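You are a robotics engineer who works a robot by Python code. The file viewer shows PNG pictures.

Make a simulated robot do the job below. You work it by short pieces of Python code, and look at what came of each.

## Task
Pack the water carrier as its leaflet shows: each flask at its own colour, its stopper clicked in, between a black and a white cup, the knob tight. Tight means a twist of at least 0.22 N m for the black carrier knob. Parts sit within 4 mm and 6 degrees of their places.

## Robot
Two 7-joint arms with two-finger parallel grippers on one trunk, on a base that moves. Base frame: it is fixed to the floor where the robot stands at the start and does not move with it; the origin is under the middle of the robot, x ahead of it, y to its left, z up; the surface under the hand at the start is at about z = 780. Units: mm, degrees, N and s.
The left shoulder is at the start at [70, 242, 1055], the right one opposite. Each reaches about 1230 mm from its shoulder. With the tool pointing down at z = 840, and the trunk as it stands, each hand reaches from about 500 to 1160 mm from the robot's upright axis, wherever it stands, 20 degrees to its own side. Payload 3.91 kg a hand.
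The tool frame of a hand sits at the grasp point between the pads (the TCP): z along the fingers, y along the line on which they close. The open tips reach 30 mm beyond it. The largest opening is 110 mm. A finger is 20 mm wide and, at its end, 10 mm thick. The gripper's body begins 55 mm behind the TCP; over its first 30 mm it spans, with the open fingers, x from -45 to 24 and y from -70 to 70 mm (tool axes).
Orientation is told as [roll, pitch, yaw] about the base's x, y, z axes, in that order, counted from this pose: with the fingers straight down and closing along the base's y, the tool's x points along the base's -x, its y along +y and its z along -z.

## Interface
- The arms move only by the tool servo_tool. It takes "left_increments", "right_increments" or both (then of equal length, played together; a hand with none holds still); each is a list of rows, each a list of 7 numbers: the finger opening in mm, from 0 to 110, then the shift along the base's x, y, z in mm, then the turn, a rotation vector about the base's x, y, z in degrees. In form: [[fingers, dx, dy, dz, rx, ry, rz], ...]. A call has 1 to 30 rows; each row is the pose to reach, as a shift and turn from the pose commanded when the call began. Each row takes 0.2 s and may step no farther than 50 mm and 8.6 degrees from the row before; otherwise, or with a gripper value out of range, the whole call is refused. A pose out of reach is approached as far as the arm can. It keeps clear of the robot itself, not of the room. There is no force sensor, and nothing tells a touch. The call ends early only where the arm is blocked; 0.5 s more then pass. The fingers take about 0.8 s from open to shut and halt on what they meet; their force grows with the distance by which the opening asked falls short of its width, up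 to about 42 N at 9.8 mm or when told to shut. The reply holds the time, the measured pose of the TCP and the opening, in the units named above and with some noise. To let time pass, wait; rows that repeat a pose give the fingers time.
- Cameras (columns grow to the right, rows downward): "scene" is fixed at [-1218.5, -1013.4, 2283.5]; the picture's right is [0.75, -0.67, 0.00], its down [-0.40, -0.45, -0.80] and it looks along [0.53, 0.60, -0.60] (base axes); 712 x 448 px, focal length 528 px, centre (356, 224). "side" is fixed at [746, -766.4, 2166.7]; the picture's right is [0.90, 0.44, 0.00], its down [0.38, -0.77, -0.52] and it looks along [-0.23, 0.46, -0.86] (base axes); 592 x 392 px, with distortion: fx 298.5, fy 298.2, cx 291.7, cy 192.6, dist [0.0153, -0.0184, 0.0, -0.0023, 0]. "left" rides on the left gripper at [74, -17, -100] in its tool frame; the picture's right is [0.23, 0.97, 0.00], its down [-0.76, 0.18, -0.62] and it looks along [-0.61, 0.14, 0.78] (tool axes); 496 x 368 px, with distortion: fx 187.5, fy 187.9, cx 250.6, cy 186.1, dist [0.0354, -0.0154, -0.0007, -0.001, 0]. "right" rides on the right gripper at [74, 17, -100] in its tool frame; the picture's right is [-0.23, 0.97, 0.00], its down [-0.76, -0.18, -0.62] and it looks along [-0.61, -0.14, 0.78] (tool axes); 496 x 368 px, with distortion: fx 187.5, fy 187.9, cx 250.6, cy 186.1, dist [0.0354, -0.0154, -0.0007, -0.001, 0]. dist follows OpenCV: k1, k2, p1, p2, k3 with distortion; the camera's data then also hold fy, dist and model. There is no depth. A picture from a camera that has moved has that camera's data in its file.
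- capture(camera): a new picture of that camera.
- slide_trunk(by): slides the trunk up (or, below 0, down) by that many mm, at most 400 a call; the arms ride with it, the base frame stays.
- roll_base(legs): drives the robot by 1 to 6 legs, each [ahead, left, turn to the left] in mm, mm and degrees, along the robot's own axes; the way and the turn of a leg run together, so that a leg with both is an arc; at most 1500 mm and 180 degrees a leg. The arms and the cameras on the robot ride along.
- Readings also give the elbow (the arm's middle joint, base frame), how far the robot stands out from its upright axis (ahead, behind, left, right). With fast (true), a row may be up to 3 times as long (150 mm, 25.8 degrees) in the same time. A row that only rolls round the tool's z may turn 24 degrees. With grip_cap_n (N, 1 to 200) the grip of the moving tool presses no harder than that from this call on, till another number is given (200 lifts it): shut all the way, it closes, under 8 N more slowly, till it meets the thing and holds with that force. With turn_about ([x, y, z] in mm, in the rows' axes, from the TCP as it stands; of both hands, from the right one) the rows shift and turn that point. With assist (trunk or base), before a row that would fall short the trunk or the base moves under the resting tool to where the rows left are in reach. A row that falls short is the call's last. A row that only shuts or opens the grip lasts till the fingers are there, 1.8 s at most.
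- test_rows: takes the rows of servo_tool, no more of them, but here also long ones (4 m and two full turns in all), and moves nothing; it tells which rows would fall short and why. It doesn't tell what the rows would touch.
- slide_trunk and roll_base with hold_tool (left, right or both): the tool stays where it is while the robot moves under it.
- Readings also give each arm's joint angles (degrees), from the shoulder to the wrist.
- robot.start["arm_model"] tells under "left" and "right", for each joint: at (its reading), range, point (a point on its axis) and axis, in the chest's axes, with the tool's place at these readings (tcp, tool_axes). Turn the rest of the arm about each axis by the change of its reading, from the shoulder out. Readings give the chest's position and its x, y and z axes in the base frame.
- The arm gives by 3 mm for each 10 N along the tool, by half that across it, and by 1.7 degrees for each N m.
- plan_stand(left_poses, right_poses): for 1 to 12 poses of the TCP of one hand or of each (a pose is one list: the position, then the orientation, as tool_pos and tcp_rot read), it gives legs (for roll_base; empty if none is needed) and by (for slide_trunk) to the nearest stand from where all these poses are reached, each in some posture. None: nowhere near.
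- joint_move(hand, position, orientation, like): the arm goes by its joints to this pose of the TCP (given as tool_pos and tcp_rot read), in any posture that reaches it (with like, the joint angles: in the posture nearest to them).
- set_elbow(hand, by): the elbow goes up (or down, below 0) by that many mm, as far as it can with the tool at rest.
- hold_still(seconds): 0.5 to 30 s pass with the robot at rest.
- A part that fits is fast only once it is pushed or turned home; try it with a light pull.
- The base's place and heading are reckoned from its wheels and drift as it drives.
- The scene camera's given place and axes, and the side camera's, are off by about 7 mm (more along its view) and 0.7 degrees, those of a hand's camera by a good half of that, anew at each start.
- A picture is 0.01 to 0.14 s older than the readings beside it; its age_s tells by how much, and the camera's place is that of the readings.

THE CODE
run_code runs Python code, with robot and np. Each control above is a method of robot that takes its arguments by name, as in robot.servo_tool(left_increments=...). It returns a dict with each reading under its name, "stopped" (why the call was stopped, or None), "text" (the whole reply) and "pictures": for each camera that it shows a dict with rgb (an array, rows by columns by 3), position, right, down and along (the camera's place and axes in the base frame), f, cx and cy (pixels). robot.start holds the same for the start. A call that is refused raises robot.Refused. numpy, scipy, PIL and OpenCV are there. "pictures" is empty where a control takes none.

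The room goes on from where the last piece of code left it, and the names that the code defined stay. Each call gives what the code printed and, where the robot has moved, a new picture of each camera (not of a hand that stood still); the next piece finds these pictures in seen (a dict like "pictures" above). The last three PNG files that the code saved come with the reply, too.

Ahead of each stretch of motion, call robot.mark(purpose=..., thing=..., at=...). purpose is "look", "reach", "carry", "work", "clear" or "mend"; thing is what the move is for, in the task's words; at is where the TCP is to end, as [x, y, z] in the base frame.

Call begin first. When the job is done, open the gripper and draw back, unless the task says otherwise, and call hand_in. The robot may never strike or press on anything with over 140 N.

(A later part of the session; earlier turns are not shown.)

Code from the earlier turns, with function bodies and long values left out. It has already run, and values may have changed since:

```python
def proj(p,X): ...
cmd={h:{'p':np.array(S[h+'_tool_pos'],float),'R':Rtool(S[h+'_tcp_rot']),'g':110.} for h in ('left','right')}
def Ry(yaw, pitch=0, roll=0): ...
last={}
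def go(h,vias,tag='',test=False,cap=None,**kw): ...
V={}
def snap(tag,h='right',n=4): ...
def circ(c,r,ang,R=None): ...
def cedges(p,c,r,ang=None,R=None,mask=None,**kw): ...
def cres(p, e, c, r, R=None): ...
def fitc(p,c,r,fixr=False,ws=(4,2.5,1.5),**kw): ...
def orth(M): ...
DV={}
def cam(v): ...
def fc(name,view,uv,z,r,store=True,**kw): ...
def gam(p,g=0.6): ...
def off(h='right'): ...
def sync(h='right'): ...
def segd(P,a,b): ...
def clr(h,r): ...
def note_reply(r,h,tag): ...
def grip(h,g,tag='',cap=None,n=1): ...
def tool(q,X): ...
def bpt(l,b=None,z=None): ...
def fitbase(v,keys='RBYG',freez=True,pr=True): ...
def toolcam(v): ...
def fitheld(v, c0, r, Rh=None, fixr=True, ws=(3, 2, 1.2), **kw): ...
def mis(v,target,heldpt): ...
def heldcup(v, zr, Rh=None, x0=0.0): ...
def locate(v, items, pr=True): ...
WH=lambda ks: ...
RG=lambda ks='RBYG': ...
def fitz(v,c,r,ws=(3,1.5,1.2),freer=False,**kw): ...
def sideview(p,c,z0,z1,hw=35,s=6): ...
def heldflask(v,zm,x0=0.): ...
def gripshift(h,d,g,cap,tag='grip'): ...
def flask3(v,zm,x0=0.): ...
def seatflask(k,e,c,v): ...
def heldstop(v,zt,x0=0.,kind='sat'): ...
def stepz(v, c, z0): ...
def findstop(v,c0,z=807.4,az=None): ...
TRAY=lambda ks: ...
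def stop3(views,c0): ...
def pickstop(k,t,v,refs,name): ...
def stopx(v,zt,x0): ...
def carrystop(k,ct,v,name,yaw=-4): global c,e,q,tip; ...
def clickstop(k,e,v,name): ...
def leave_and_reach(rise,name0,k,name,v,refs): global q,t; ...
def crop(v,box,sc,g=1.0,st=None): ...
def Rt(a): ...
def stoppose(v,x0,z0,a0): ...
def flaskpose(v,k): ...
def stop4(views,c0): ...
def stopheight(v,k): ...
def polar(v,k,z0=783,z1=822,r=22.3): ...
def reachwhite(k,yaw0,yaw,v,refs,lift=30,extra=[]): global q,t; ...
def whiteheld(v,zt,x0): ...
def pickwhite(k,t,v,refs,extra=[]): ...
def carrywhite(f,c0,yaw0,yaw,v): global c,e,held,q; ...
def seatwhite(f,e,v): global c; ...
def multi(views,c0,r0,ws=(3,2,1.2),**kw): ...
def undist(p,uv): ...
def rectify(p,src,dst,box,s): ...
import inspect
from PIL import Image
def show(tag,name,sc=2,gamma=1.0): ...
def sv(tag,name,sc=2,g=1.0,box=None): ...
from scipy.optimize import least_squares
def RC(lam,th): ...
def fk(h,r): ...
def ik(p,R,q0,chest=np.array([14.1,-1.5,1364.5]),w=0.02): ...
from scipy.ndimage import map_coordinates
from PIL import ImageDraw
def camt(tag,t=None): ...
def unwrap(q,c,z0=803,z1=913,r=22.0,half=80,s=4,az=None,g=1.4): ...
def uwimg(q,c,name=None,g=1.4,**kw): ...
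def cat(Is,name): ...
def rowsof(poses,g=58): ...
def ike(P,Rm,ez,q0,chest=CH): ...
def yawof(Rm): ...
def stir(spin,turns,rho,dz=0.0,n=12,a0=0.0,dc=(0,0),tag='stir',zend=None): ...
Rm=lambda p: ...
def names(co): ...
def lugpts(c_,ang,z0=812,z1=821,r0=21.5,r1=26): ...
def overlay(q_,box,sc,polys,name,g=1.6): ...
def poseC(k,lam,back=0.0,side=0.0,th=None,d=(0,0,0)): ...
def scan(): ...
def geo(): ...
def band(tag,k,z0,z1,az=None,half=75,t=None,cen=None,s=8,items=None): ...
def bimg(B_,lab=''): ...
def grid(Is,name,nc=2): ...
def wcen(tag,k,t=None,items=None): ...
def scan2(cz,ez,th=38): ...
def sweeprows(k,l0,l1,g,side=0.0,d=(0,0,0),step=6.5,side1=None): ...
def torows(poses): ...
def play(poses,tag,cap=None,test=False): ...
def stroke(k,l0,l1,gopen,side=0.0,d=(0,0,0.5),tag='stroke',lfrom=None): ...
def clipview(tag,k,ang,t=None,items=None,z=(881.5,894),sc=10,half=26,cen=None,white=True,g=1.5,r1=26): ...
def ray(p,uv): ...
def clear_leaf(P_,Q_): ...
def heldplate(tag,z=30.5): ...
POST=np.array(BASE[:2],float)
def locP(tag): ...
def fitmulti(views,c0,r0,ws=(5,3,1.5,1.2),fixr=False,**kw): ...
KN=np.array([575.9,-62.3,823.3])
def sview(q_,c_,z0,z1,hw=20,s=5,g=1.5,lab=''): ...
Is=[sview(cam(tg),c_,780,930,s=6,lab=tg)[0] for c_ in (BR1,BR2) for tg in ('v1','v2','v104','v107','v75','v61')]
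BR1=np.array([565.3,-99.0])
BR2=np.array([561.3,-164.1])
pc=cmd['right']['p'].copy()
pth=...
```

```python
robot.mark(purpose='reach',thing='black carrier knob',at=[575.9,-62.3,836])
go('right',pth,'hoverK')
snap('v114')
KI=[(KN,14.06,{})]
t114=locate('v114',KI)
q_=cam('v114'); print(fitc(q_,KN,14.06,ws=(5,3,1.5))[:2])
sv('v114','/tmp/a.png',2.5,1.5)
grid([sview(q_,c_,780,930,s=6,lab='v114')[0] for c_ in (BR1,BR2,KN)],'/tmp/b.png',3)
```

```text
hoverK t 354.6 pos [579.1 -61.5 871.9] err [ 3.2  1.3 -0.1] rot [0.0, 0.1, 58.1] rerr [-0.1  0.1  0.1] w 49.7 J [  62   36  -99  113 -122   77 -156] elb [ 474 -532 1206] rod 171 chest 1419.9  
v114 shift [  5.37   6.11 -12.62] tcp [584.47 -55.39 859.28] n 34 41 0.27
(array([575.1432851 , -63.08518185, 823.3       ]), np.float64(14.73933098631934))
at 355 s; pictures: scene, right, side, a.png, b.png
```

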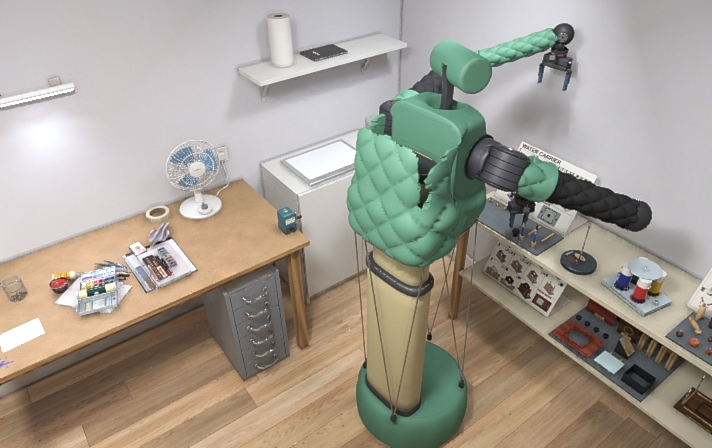

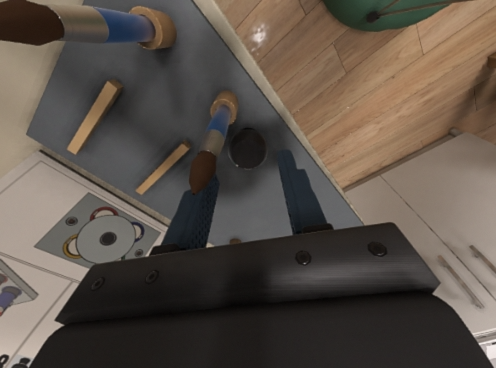

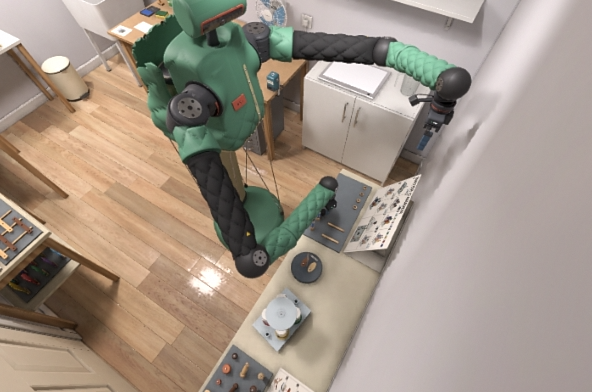

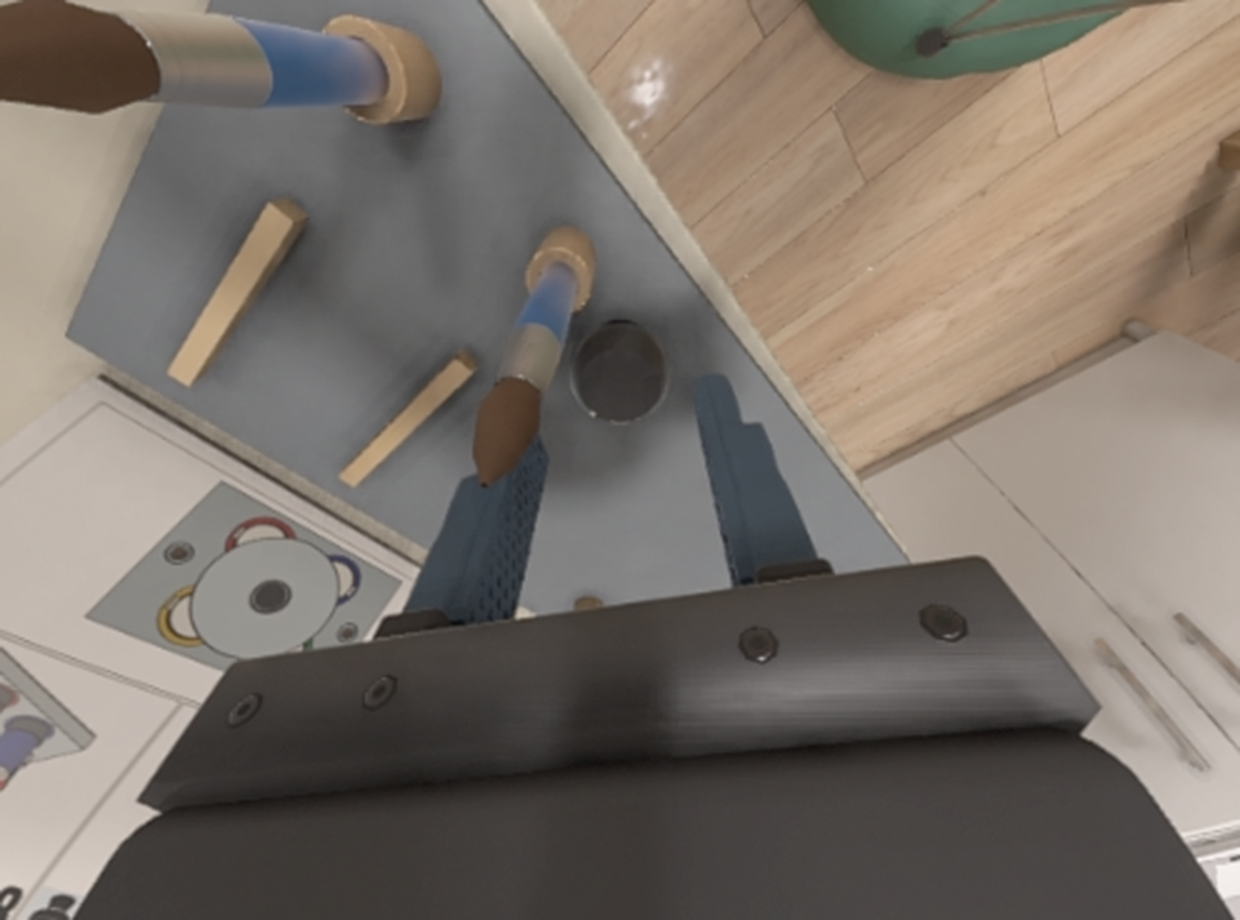

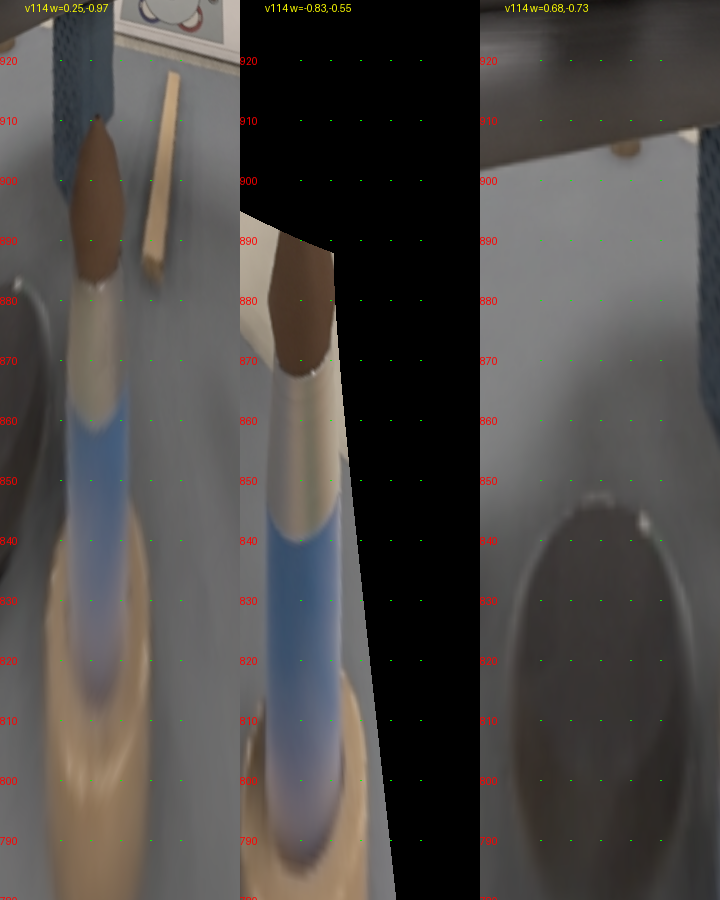

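```python
print(DV.get('v114')); DV.pop('v114',None)
H1=multi(['v104','v107','v105','v61','v62','v114'],np.r_[BR1,818.5],9.8)
H2=multi(['v104','v107','v105','v80','v114'],np.r_[BR2,818.5],9.8)
q_=cam('v114'); print(fitc(q_,KN,14.06,ws=(5,3,1.5))[:2], fitc(q_,np.r_[KN[:2],818],17,ws=(5,3,1.5))[:2])
Is=[sview(q_,c_,780,930,s=6,lab='v114')[0] for c_ in (BR1,BR2)]
Is.append(overlay(q_,(218,115,278,180),12,[(circ(KN,14.06,np.arange(0,361,10)),(0,255,0)),(circ(np.r_[KN[:2],819],17,np.arange(0,361,10)),(255,255,0)),(circ(np.r_[KN[:2],809],17,np.arange(0,361,10)),(255,0,0))],None,g=2))
cat(Is,'/tmp/b.png')
```

```text
[  5.36623843   6.10592667 -12.61908658   0.           0.
   0.        ]
[565.34 -98.93 817.82   9.92] [40, 42, 28, 45, 45, 28] 0.55
[ 561.81 -163.35  818.39    9.75] [41, 45, 29, 41, 44] 0.45
(array([575.07738997, -64.31706024, 823.3       ]), np.float64(15.771393403279072)) (array([576.36487262, -63.09491363, 818.        ]), np.float64(16.847325706582765))
at 355 s; pictures: b.png
```

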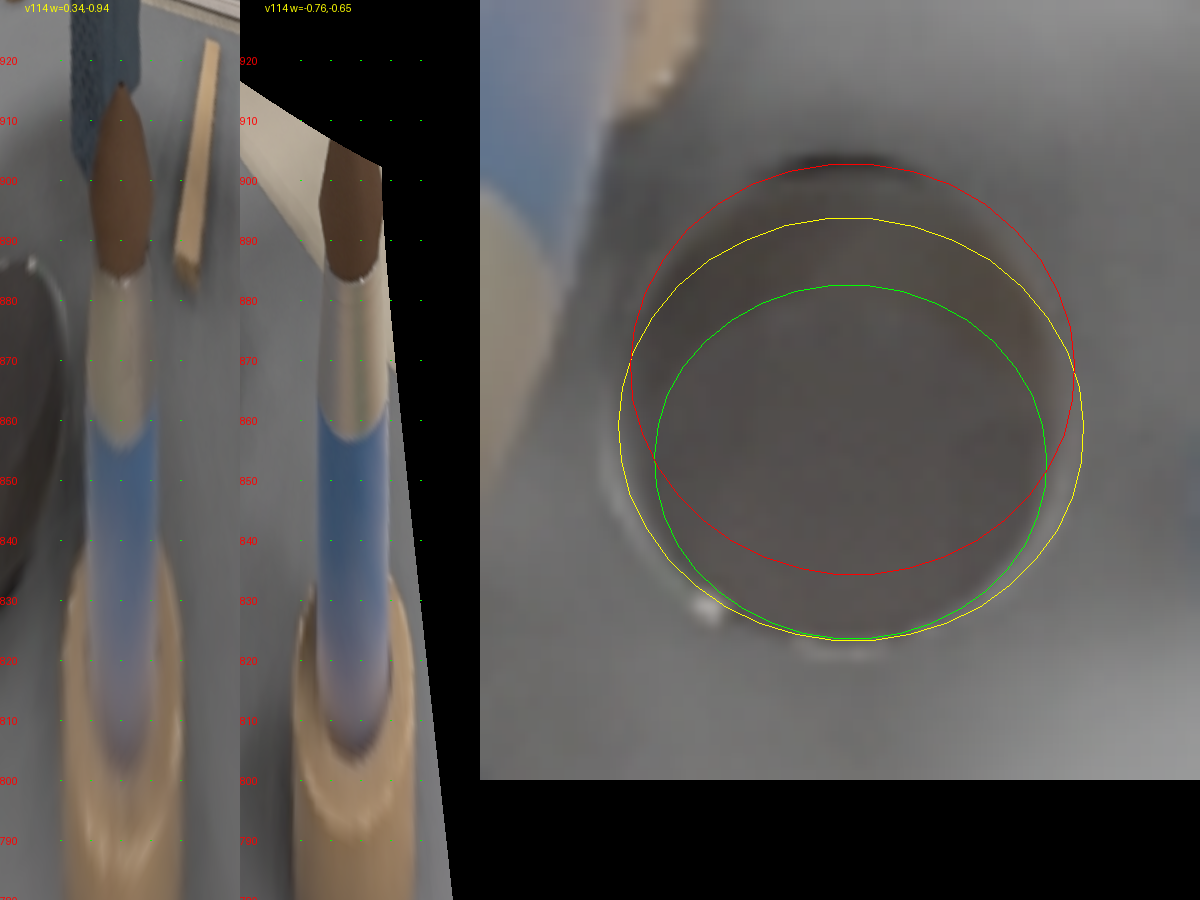

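```python
pc=cmd['right']['p'].copy()
go('right',[(np.r_[pc[:2]+[0.3,-0.1],835.5],None,None)],'downK')
snap('v115')
def knobview(tag,c_,name=None,Rk=None,box=(212,130,282,205),sc=10):
    qt=toolcam(tag); c_=np.array(c_,float); A=np.arange(0,361,10)
    P=[(circ(c_,14.06,A),(0,255,0)),(circ(c_+[0,0,4.3],17,A),(255,255,0)),(circ(c_+[0,0,14.3],17,A),(255,0,0)),(circ(c_+[0,0,35.8],10,A),(0,255,255))]
    I=cat([overlay(qt,box,sc,[],None,g=2.0),overlay(qt,box,sc,P,None,g=2.0)],name or '/tmp/a.png')
ck=tool(V['v115'],np.array([[577.2,-61.9,823.3]]))[0]; print(ck.round(2))
knobview('v115',ck)
```

```text
downK t 355.4 pos [580.1 -61.  836.3] err [3.9 1.9 0.8] rot [0.1, 0.1, 58.1] rerr [-0.   0.1  0.1] w 49.7 J [  60   36 -100  110 -124   74 -156] elb [ 468 -529 1188] rod 152 chest 1419.9  
[ 2.27  1.96 13.01]
at 355 s; pictures: scene, right, side, a.png
```

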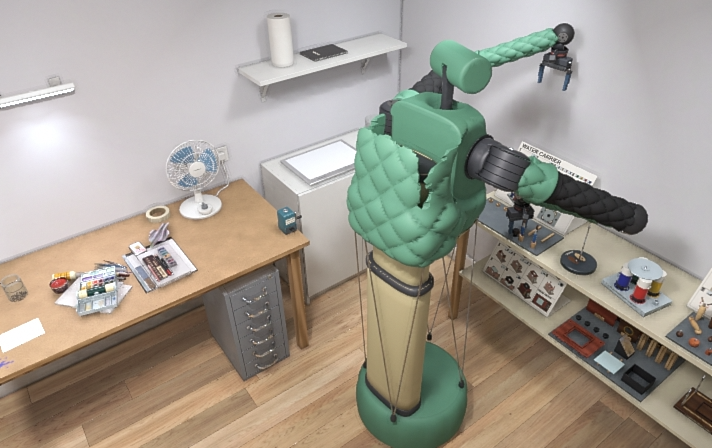

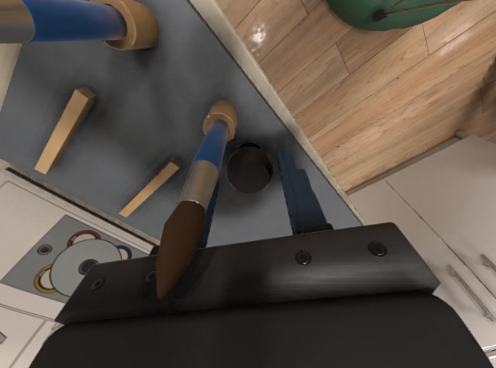

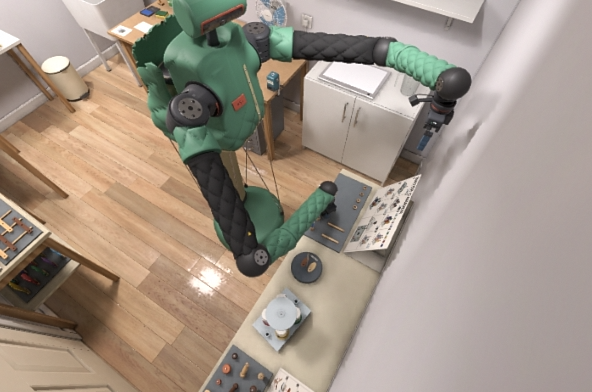

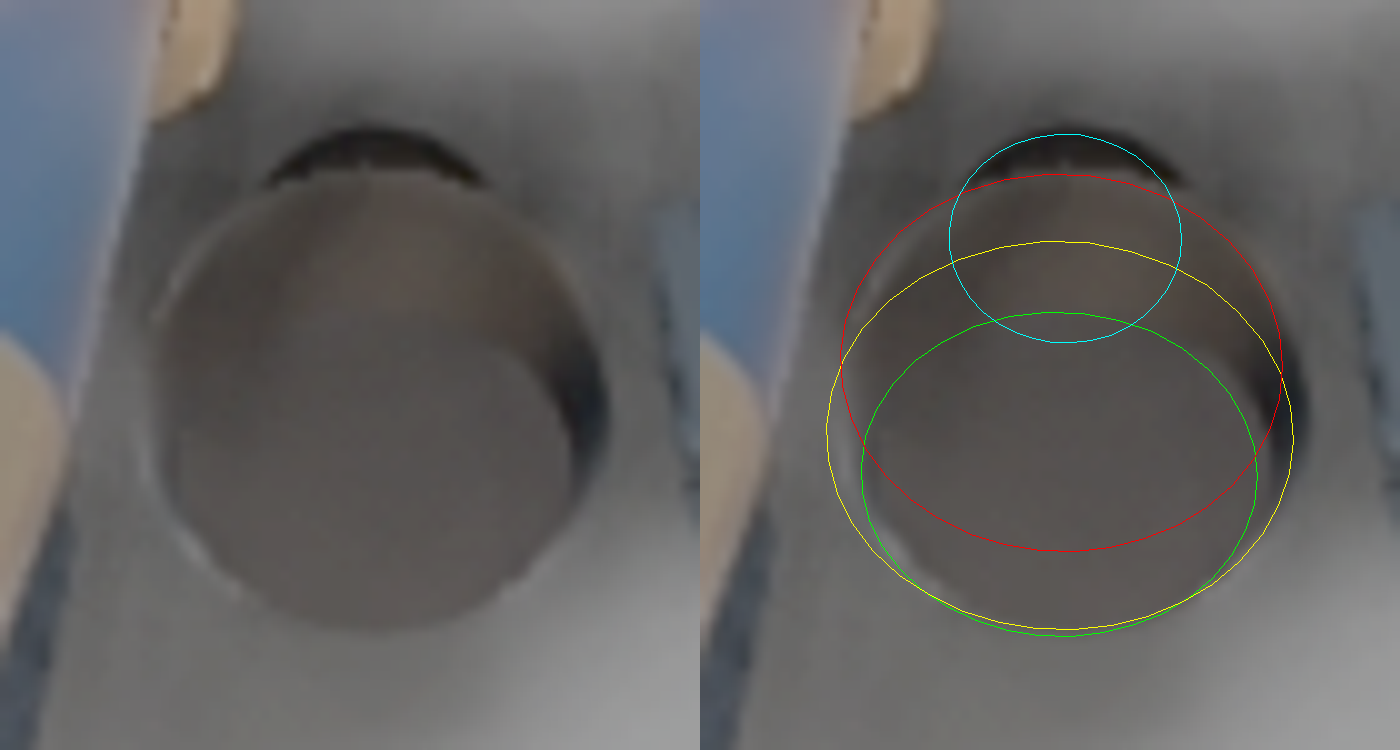

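```python
pc=cmd['right']['p'].copy(); Qc=cmd['right']['R'].copy()
play([(pc+[-2.0,0,0],Qc,50),(pc+[-2.0,0,0],Qc,44)],'centreK')
snap('v116')
ck=tool(V['v116'],np.array([[576.0,-61.6,823.3]]))[0]; print(ck.round(2))
knobview('v116',ck)
```

```text
centreK t 356.7 pos [577.1 -63.  835.8] err [ 2.9 -0.1  0.3] rot [0.1, 0.0, 58.1] rerr [0.1 0.1 0.1] w 44.5 J [  60   36 -100  110 -124   74 -156] elb [ 464 -528 1187] rod 152 chest 1419.8  
[-0.61  1.65 12.5 ]
at 357 s; pictures: scene, right, side, a.png
```

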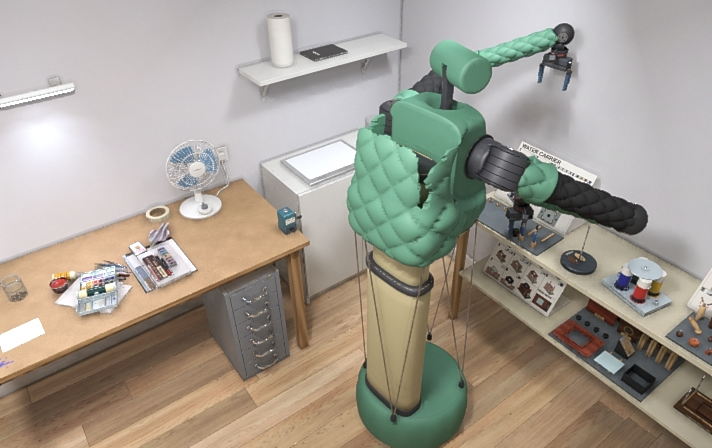

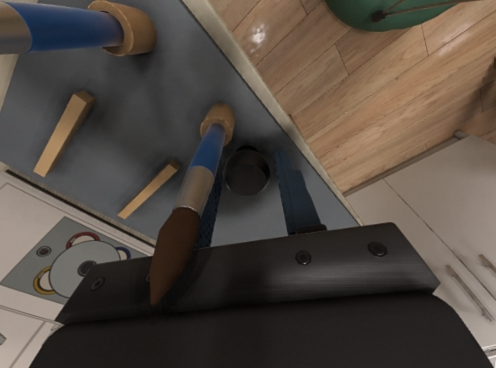

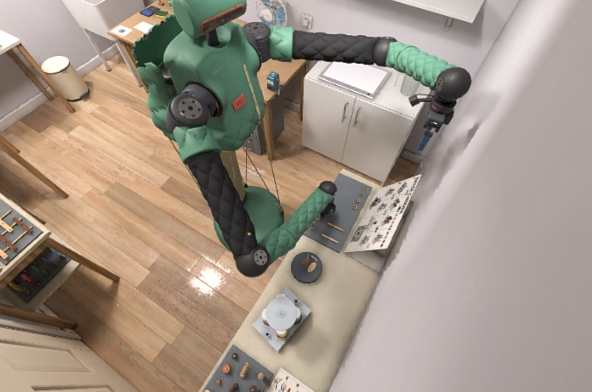

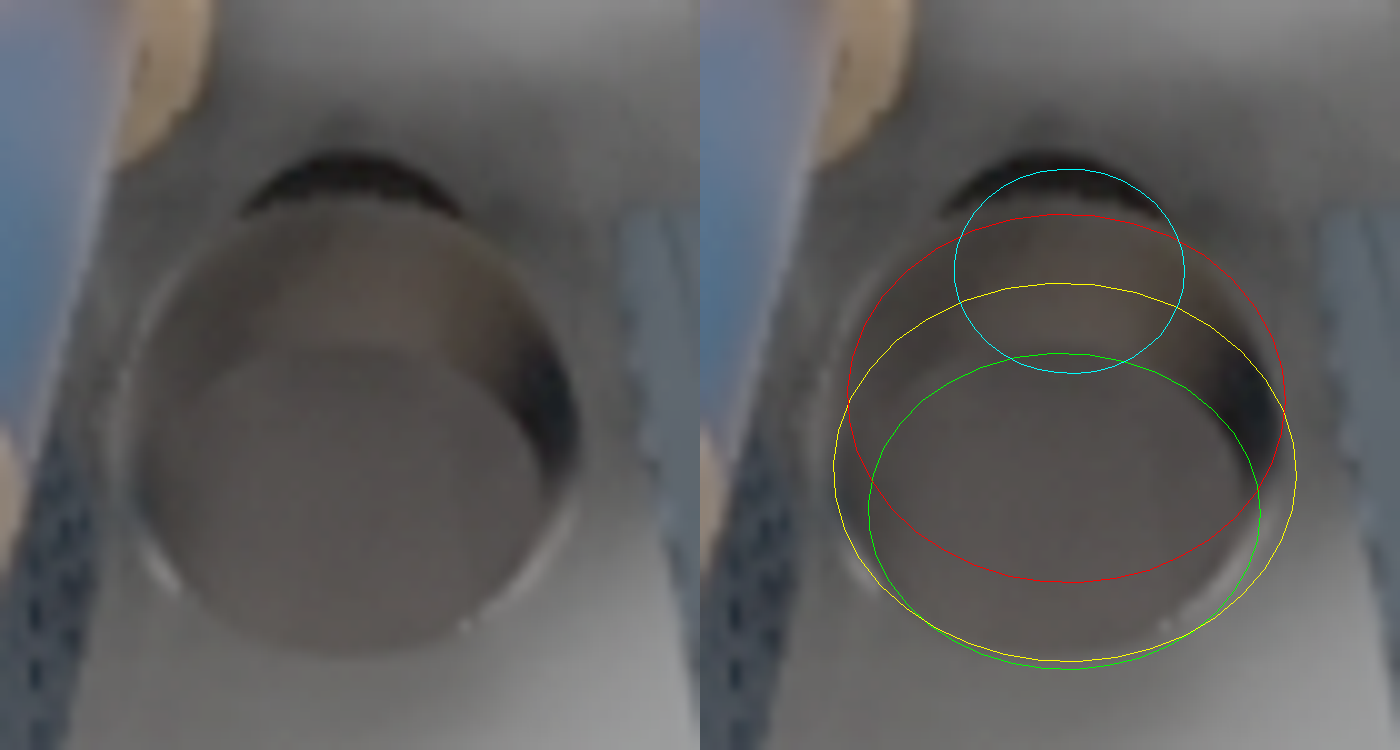

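```python
grip('right',0,'gripK',cap=22)
robot.mark(purpose='carry',thing='black carrier knob',at=[616.9,-603.7,975])
assert 31<last['right'][2]<36
snap('v117')
knobview('v117',[0.4,0.1,12.5])
```

```text
gripK t 358.0 pos [577.  -63.  835.5] err [ 2.8 -0.1  0. ] rot [0.0, 0.1, 58.1] rerr [-0.1  0.1  0.1] w 33.5 J [  60   36 -100  110 -124   74 -156] elb [ 466 -527 1182] rod 152 chest 1419.9
at 358 s; pictures: scene, right, side, a.png
```

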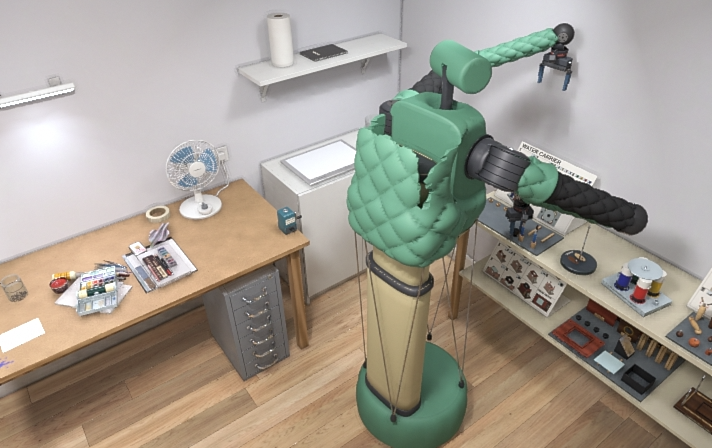

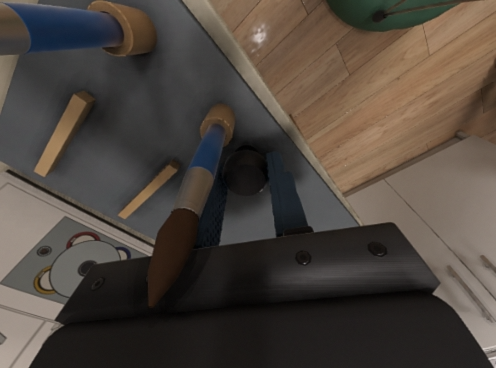

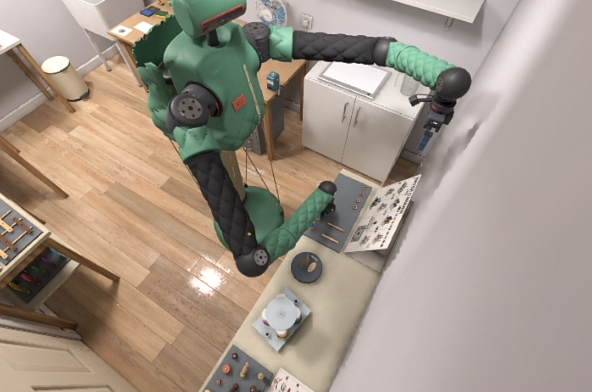

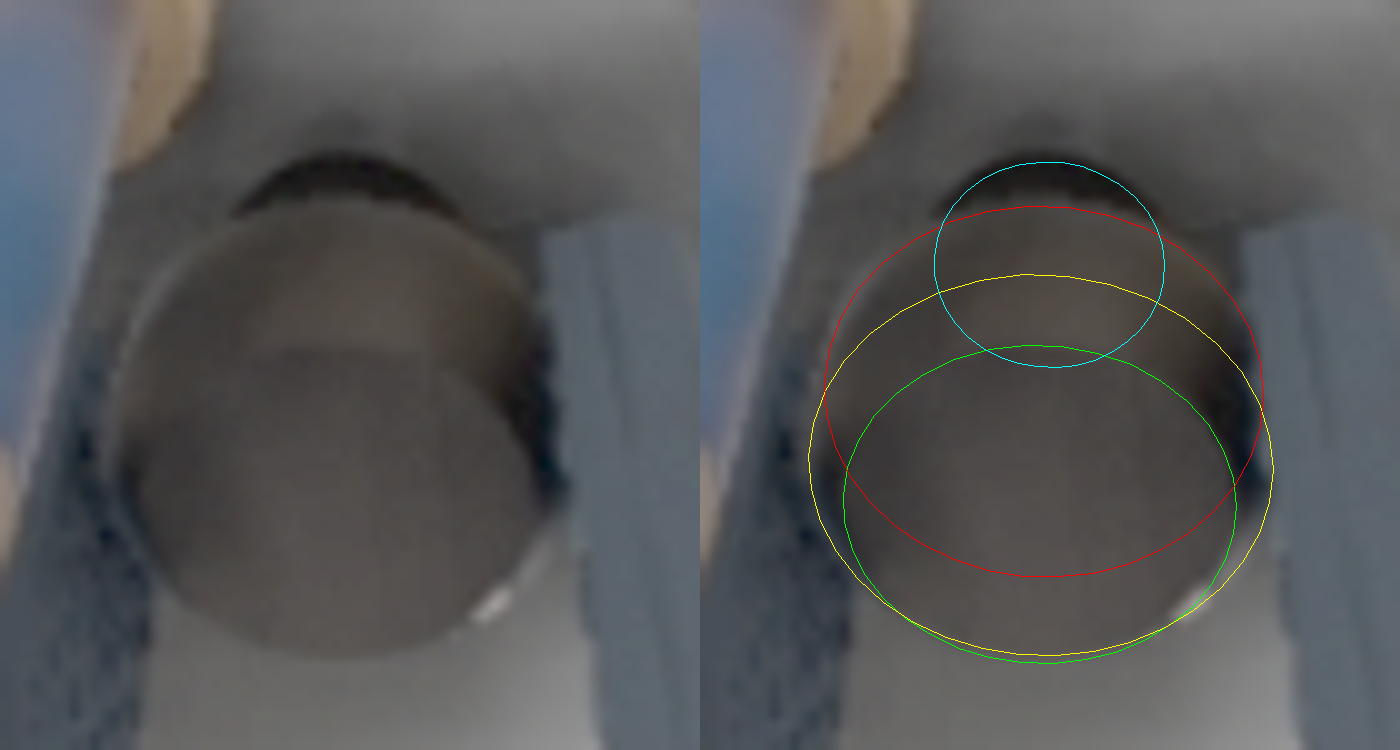

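```python
pc=cmd['right']['p'].copy()
pth=[(pc+[2,2,60],None,None),(pc+[4,3,150],None,None),(np.array([585,-130,1070.]),Ry(48),None),(np.array([605,-440,1085.]),Ry(18),None),(np.r_[POST+[0,22],1050],Ry(9),None),(np.r_[POST+[-0.5,-1.5],998],Ry(8),None)]
go('right',pth,'hoverPost2')
snap('v118'); t118=locate('v118',RG('RB'))
knobview('v118',[0.6,-0.1,12.5],'/tmp/b.png',box=(212,115,282,205),sc=9)
sv('v118','/tmp/a.png',2.5,1.3)
```

```text
hoverPost2 t 363.1 pos [ 614.3 -604.6  997.7] err [-2.1  0.6 -0.3] rot [-0.1, -0.1, 7.9] rerr [-0.1 -0.1 -0.1] w 33.5 J [  65   82  -88  107 -101   69 -162] elb [ 169 -775 1376] rod 325 chest 1422.0  
v118 shift [0.24 0.35 0.47] tcp [ 614.54 -604.25  998.17] n 71 73 0.13
at 363 s; pictures: scene, right, side, b.png, a.png
```

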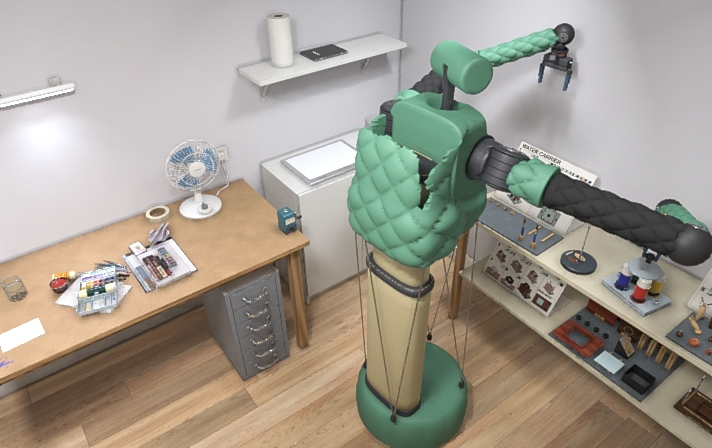

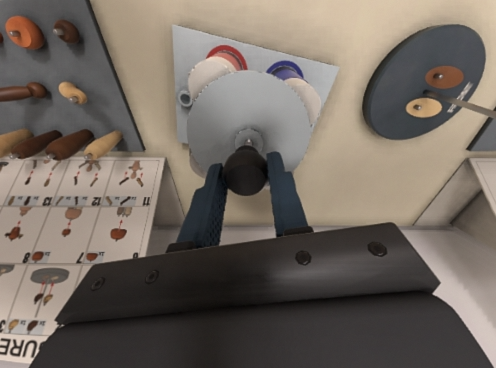

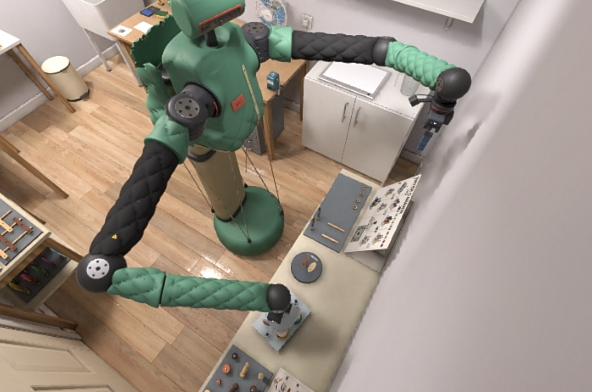

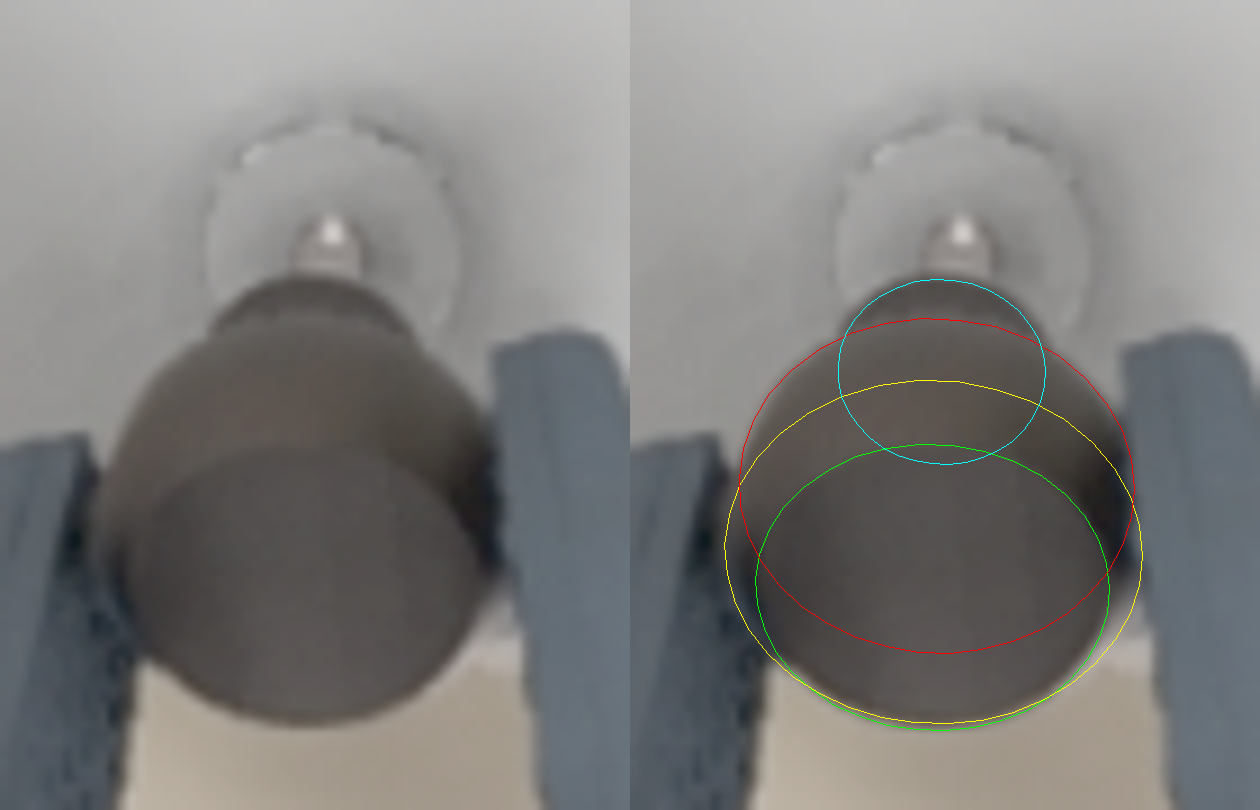

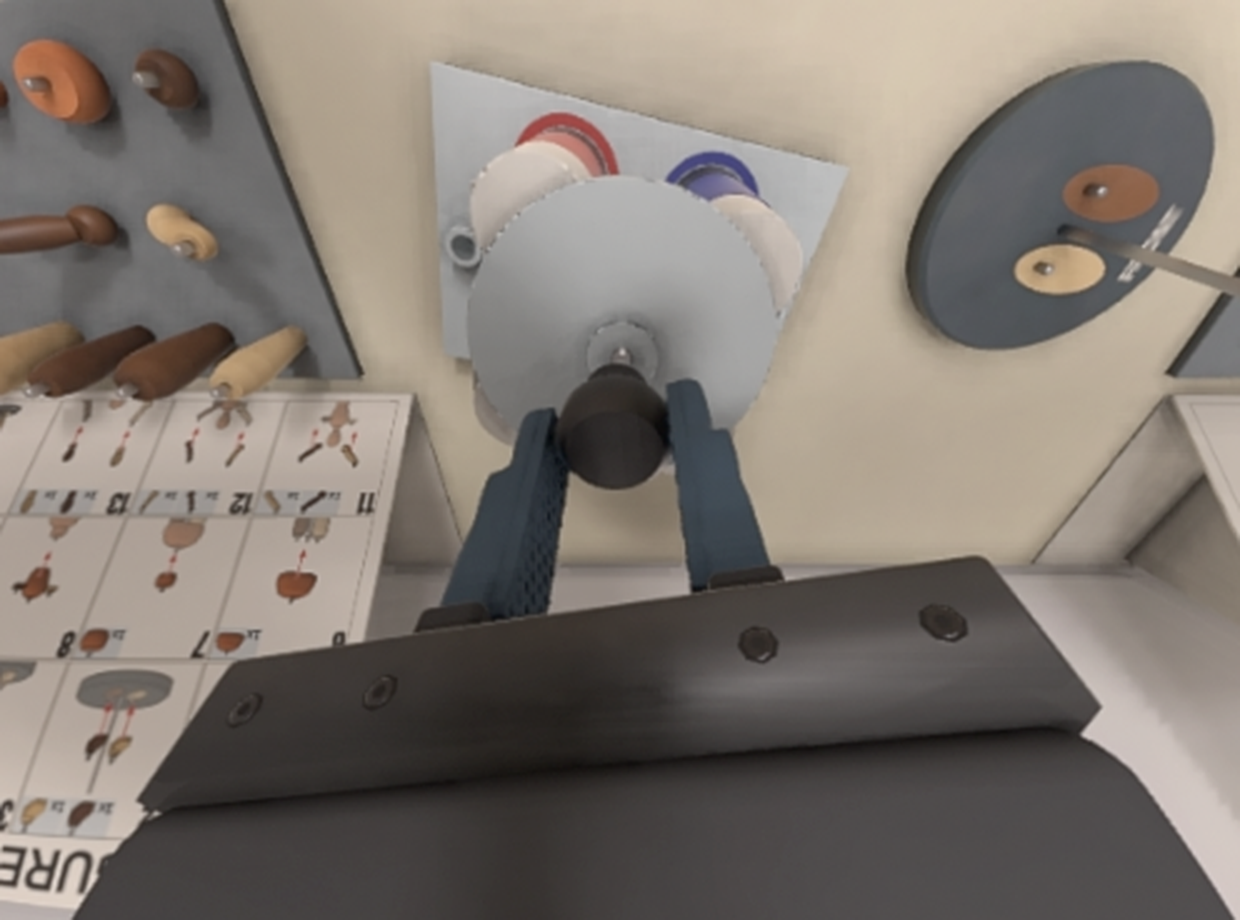

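```python
HK=np.array([0.7,0.0,48.5])
def locK(tag,rings='RBYG',pr=True):
    DV.pop(tag,None)
    t1=locate(tag,RG(rings),pr=False); q_=camt(tag,t1) if False else cam(tag)
    c1,r1,_,rms=fitc(q_,np.r_[POST,914.0],62.05,ws=(4,2.5,1.5),fixr=True)
    c2,r2,_,rms2=fitc(q_,np.r_[POST,917.2],15,ws=(3,2,1.5),fixr=True)
    kb=t1+V[tag]['R']@HK
    if pr: print(tag,'tcp',t1.round(2),'read',V[tag]['tcp'].round(1),'plate',(c1[:2]-POST).round(2),round(rms,2),'boss',(c2[:2]-POST).round(2),round(rms2,2),'knob-post',(kb[:2]-POST).round(2),'bottom',round(kb[2],1))
    return t1,kb
print(cam('v118')['position']-V['v118']['position'], camt('v118',t118)['position']-V['v118']['position'], cam('v118')['tcp'], V['v118']['tcp'])
locK('v118')
pc=cmd['right']['p'].copy()
go('right',[(np.r_[pc[:2]+[1.8,0.5],977],None,None)],'lowK')
snap('v119'); locK('v119')
knobview('v119',[0.6,-0.1,12.5],'/tmp/b.png',box=(212,115,282,205),sc=9)
```

```text
[-4.85678301  4.99454214 -4.63019156] [-4.61891322  5.34602972 -4.16336356] [ 614.3 -604.6  997.7] [ 614.3 -604.6  997.7]
v118 tcp [ 614.54 -604.25  998.17] read [ 614.3 -604.6  997.7] plate [0.45 0.25] 0.36 boss [1.05 0.08] 0.4 knob-post [-2.91 -0.76] bottom 949.7
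lowK t 363.9 pos [ 617.9 -604.7  977.2] err [-0.2 -0.   0.2] rot [0.0, 0.0, 7.9] rerr [ 0.   0.  -0.1] w 33.5 J [  64   81  -88  105 -101   67 -162] elb [ 177 -772 1372] rod 311 chest 1422.0  
v119 tcp [ 617.84 -603.67  977.1 ] read [ 617.9 -604.7  977.2] plate [0.58 0.31] 0.36 boss [1.37 0.97] 0.38 knob-post [ 0.29 -0.11] bottom 928.6
at 364 s; pictures: scene, right, side, b.png
```

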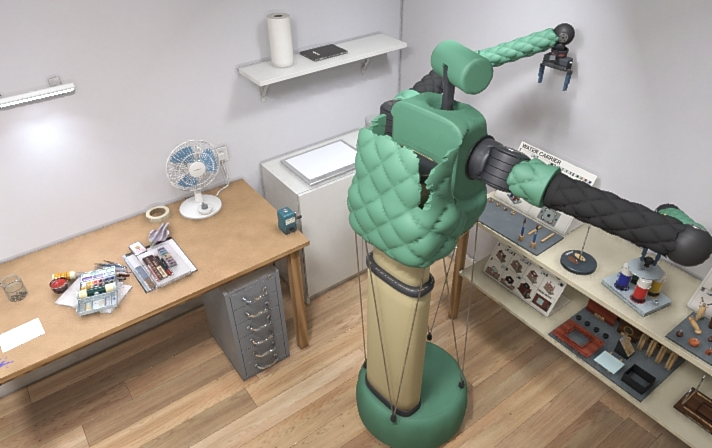

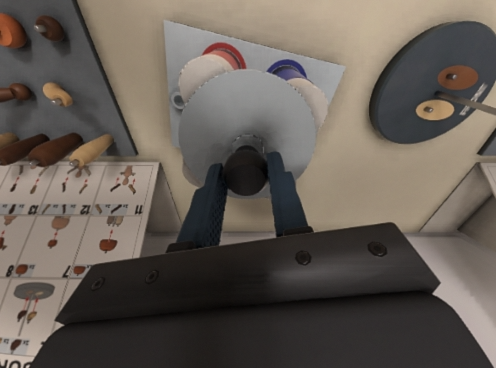

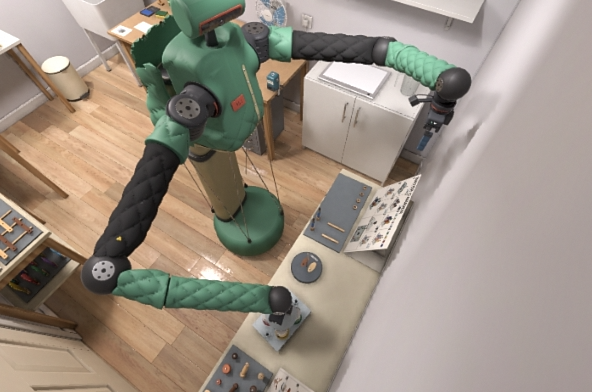

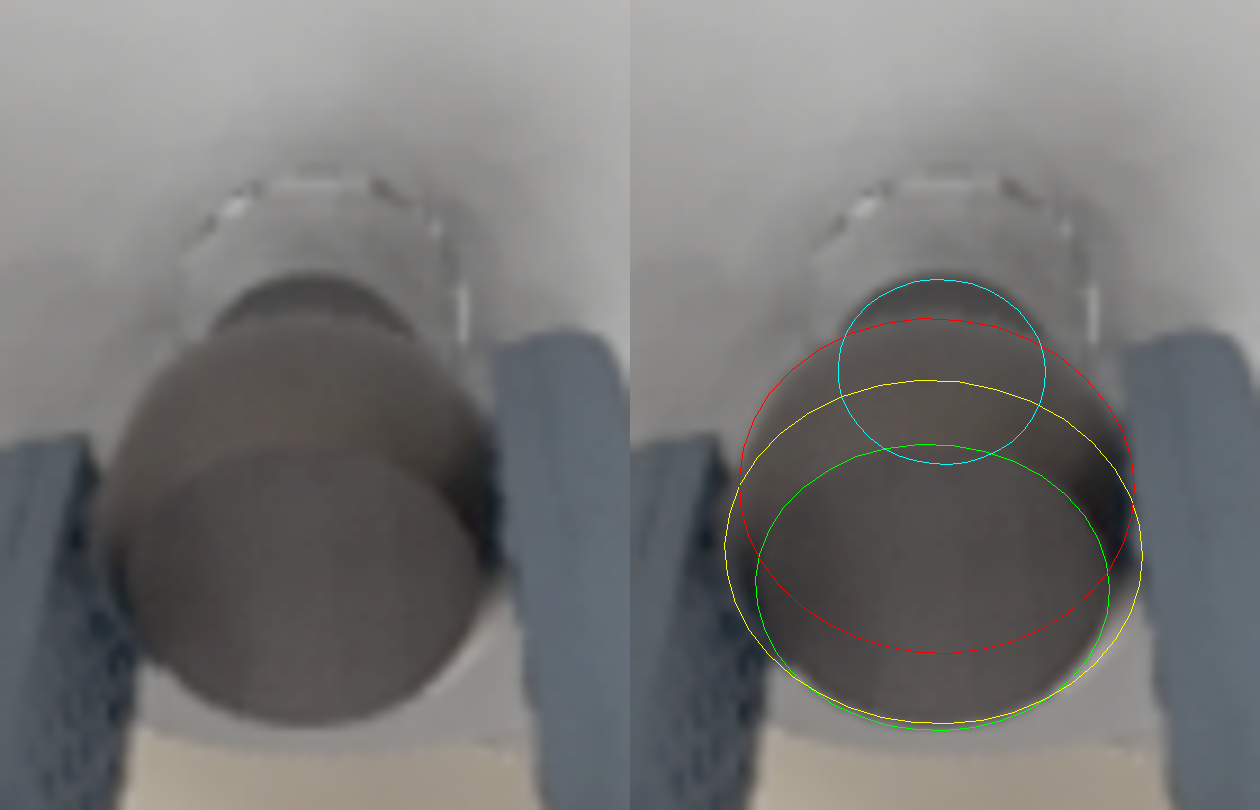

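```python
def camt(tag,t=None): return dict(cam(tag))
pc=cmd['right']['p'].copy(); Qc=cmd['right']['R'].copy()
play([(pc+[0,0,-2.5],Qc,0),(pc+[0,0,-5],Qc,0),(pc+[0,0,-7.5],Qc,0)],'setK')
snap('v120'); locK('v120')
knobview('v120',[0.6,-0.1,12.5],'/tmp/b.png',box=(212,115,282,205),sc=9)
```

```text
setK t 364.8 pos [ 617.4 -603.4  968.8] err [-0.8  1.3 -0.7] rot [0.0, 0.2, 8.1] rerr [-0.   0.2  0.1] w 33.6 J [  64   81  -89  105 -101   67 -162] elb [ 181 -771 1370] rod 306 chest 1422.0  
v120 tcp [ 618.35 -602.91  970.05] read [ 617.4 -603.4  968.8] plate [0.82 0.37] 0.33 boss [ 0.86 -0.05] 0.4 knob-post [0.64 0.63] bottom 921.6
at 365 s; pictures: scene, right, side, b.png
```

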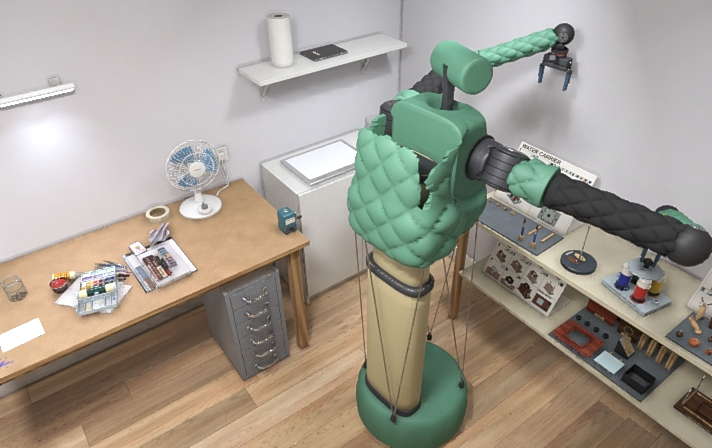

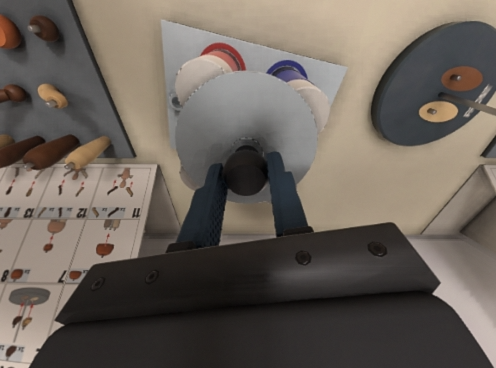

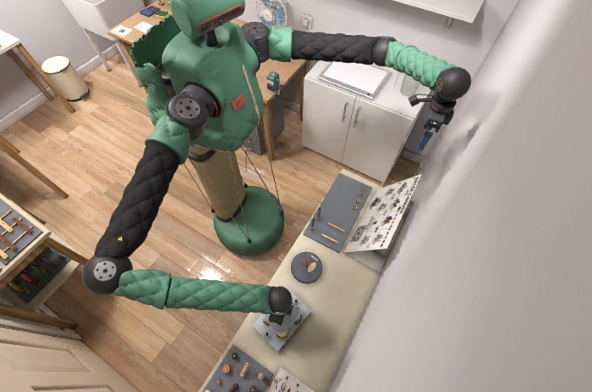

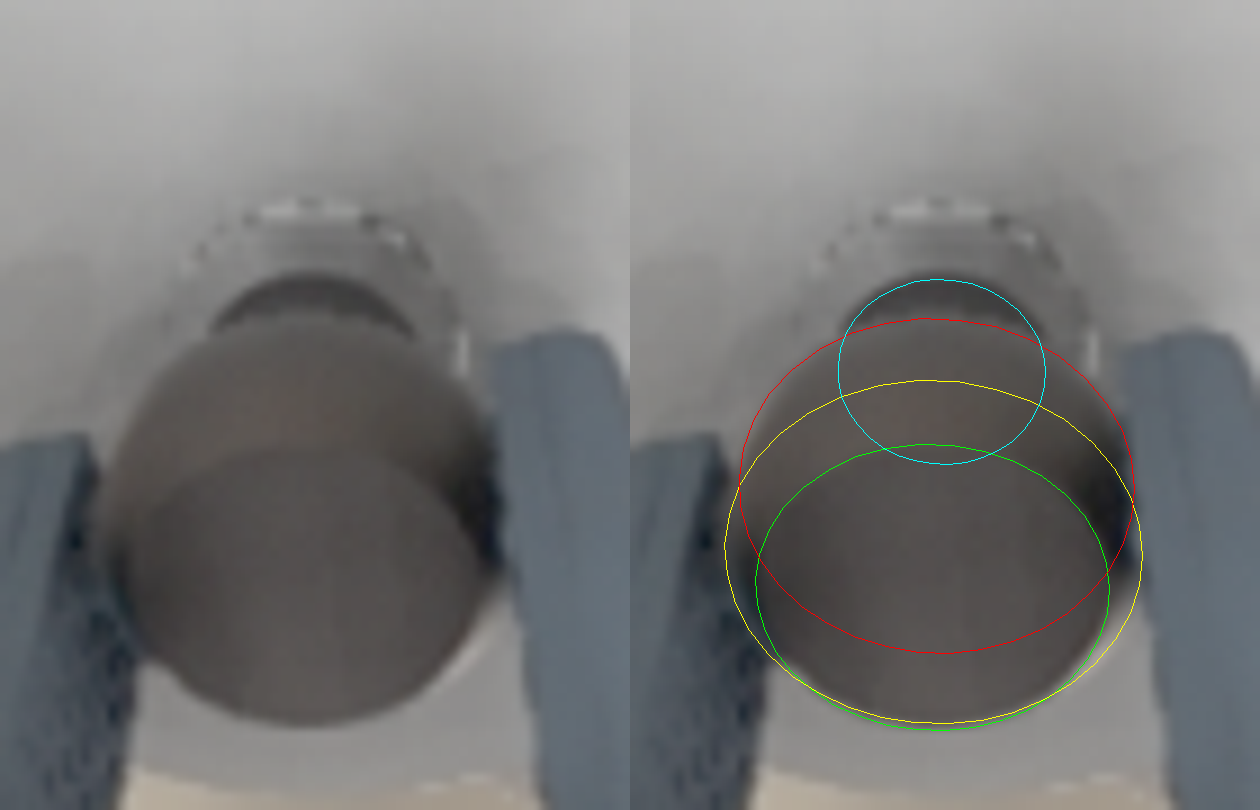

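```python
pc=cmd['right']['p'].copy()
play([(pc+[0,0,-2.5],Qc,0),(pc+[0,0,-4.8],Qc,0)],'setK2')
snap('v121'); locK('v121')
knobview('v121',[0.6,-0.1,12.5],'/tmp/b.png',box=(212,115,282,205),sc=9)
```

```text
setK2 t 365.6 pos [ 617.4 -603.4  968.8] err [-0.8  1.3  4.1] rot [0.1, -0.2, 8.1] rerr [ 0.1 -0.2  0.1] w 33.5 J [  63   81  -89  105 -101   67 -162] elb [ 181 -771 1370] rod 306 chest 1422.4  
v121 tcp [ 617.45 -603.46  970.24] read [ 617.4 -603.4  968.8] plate [0.33 0.12] 0.34 boss [ 0.53 -0.33] 0.48 knob-post [0.06 0.21] bottom 921.7
at 366 s; pictures: scene, side, b.png
```

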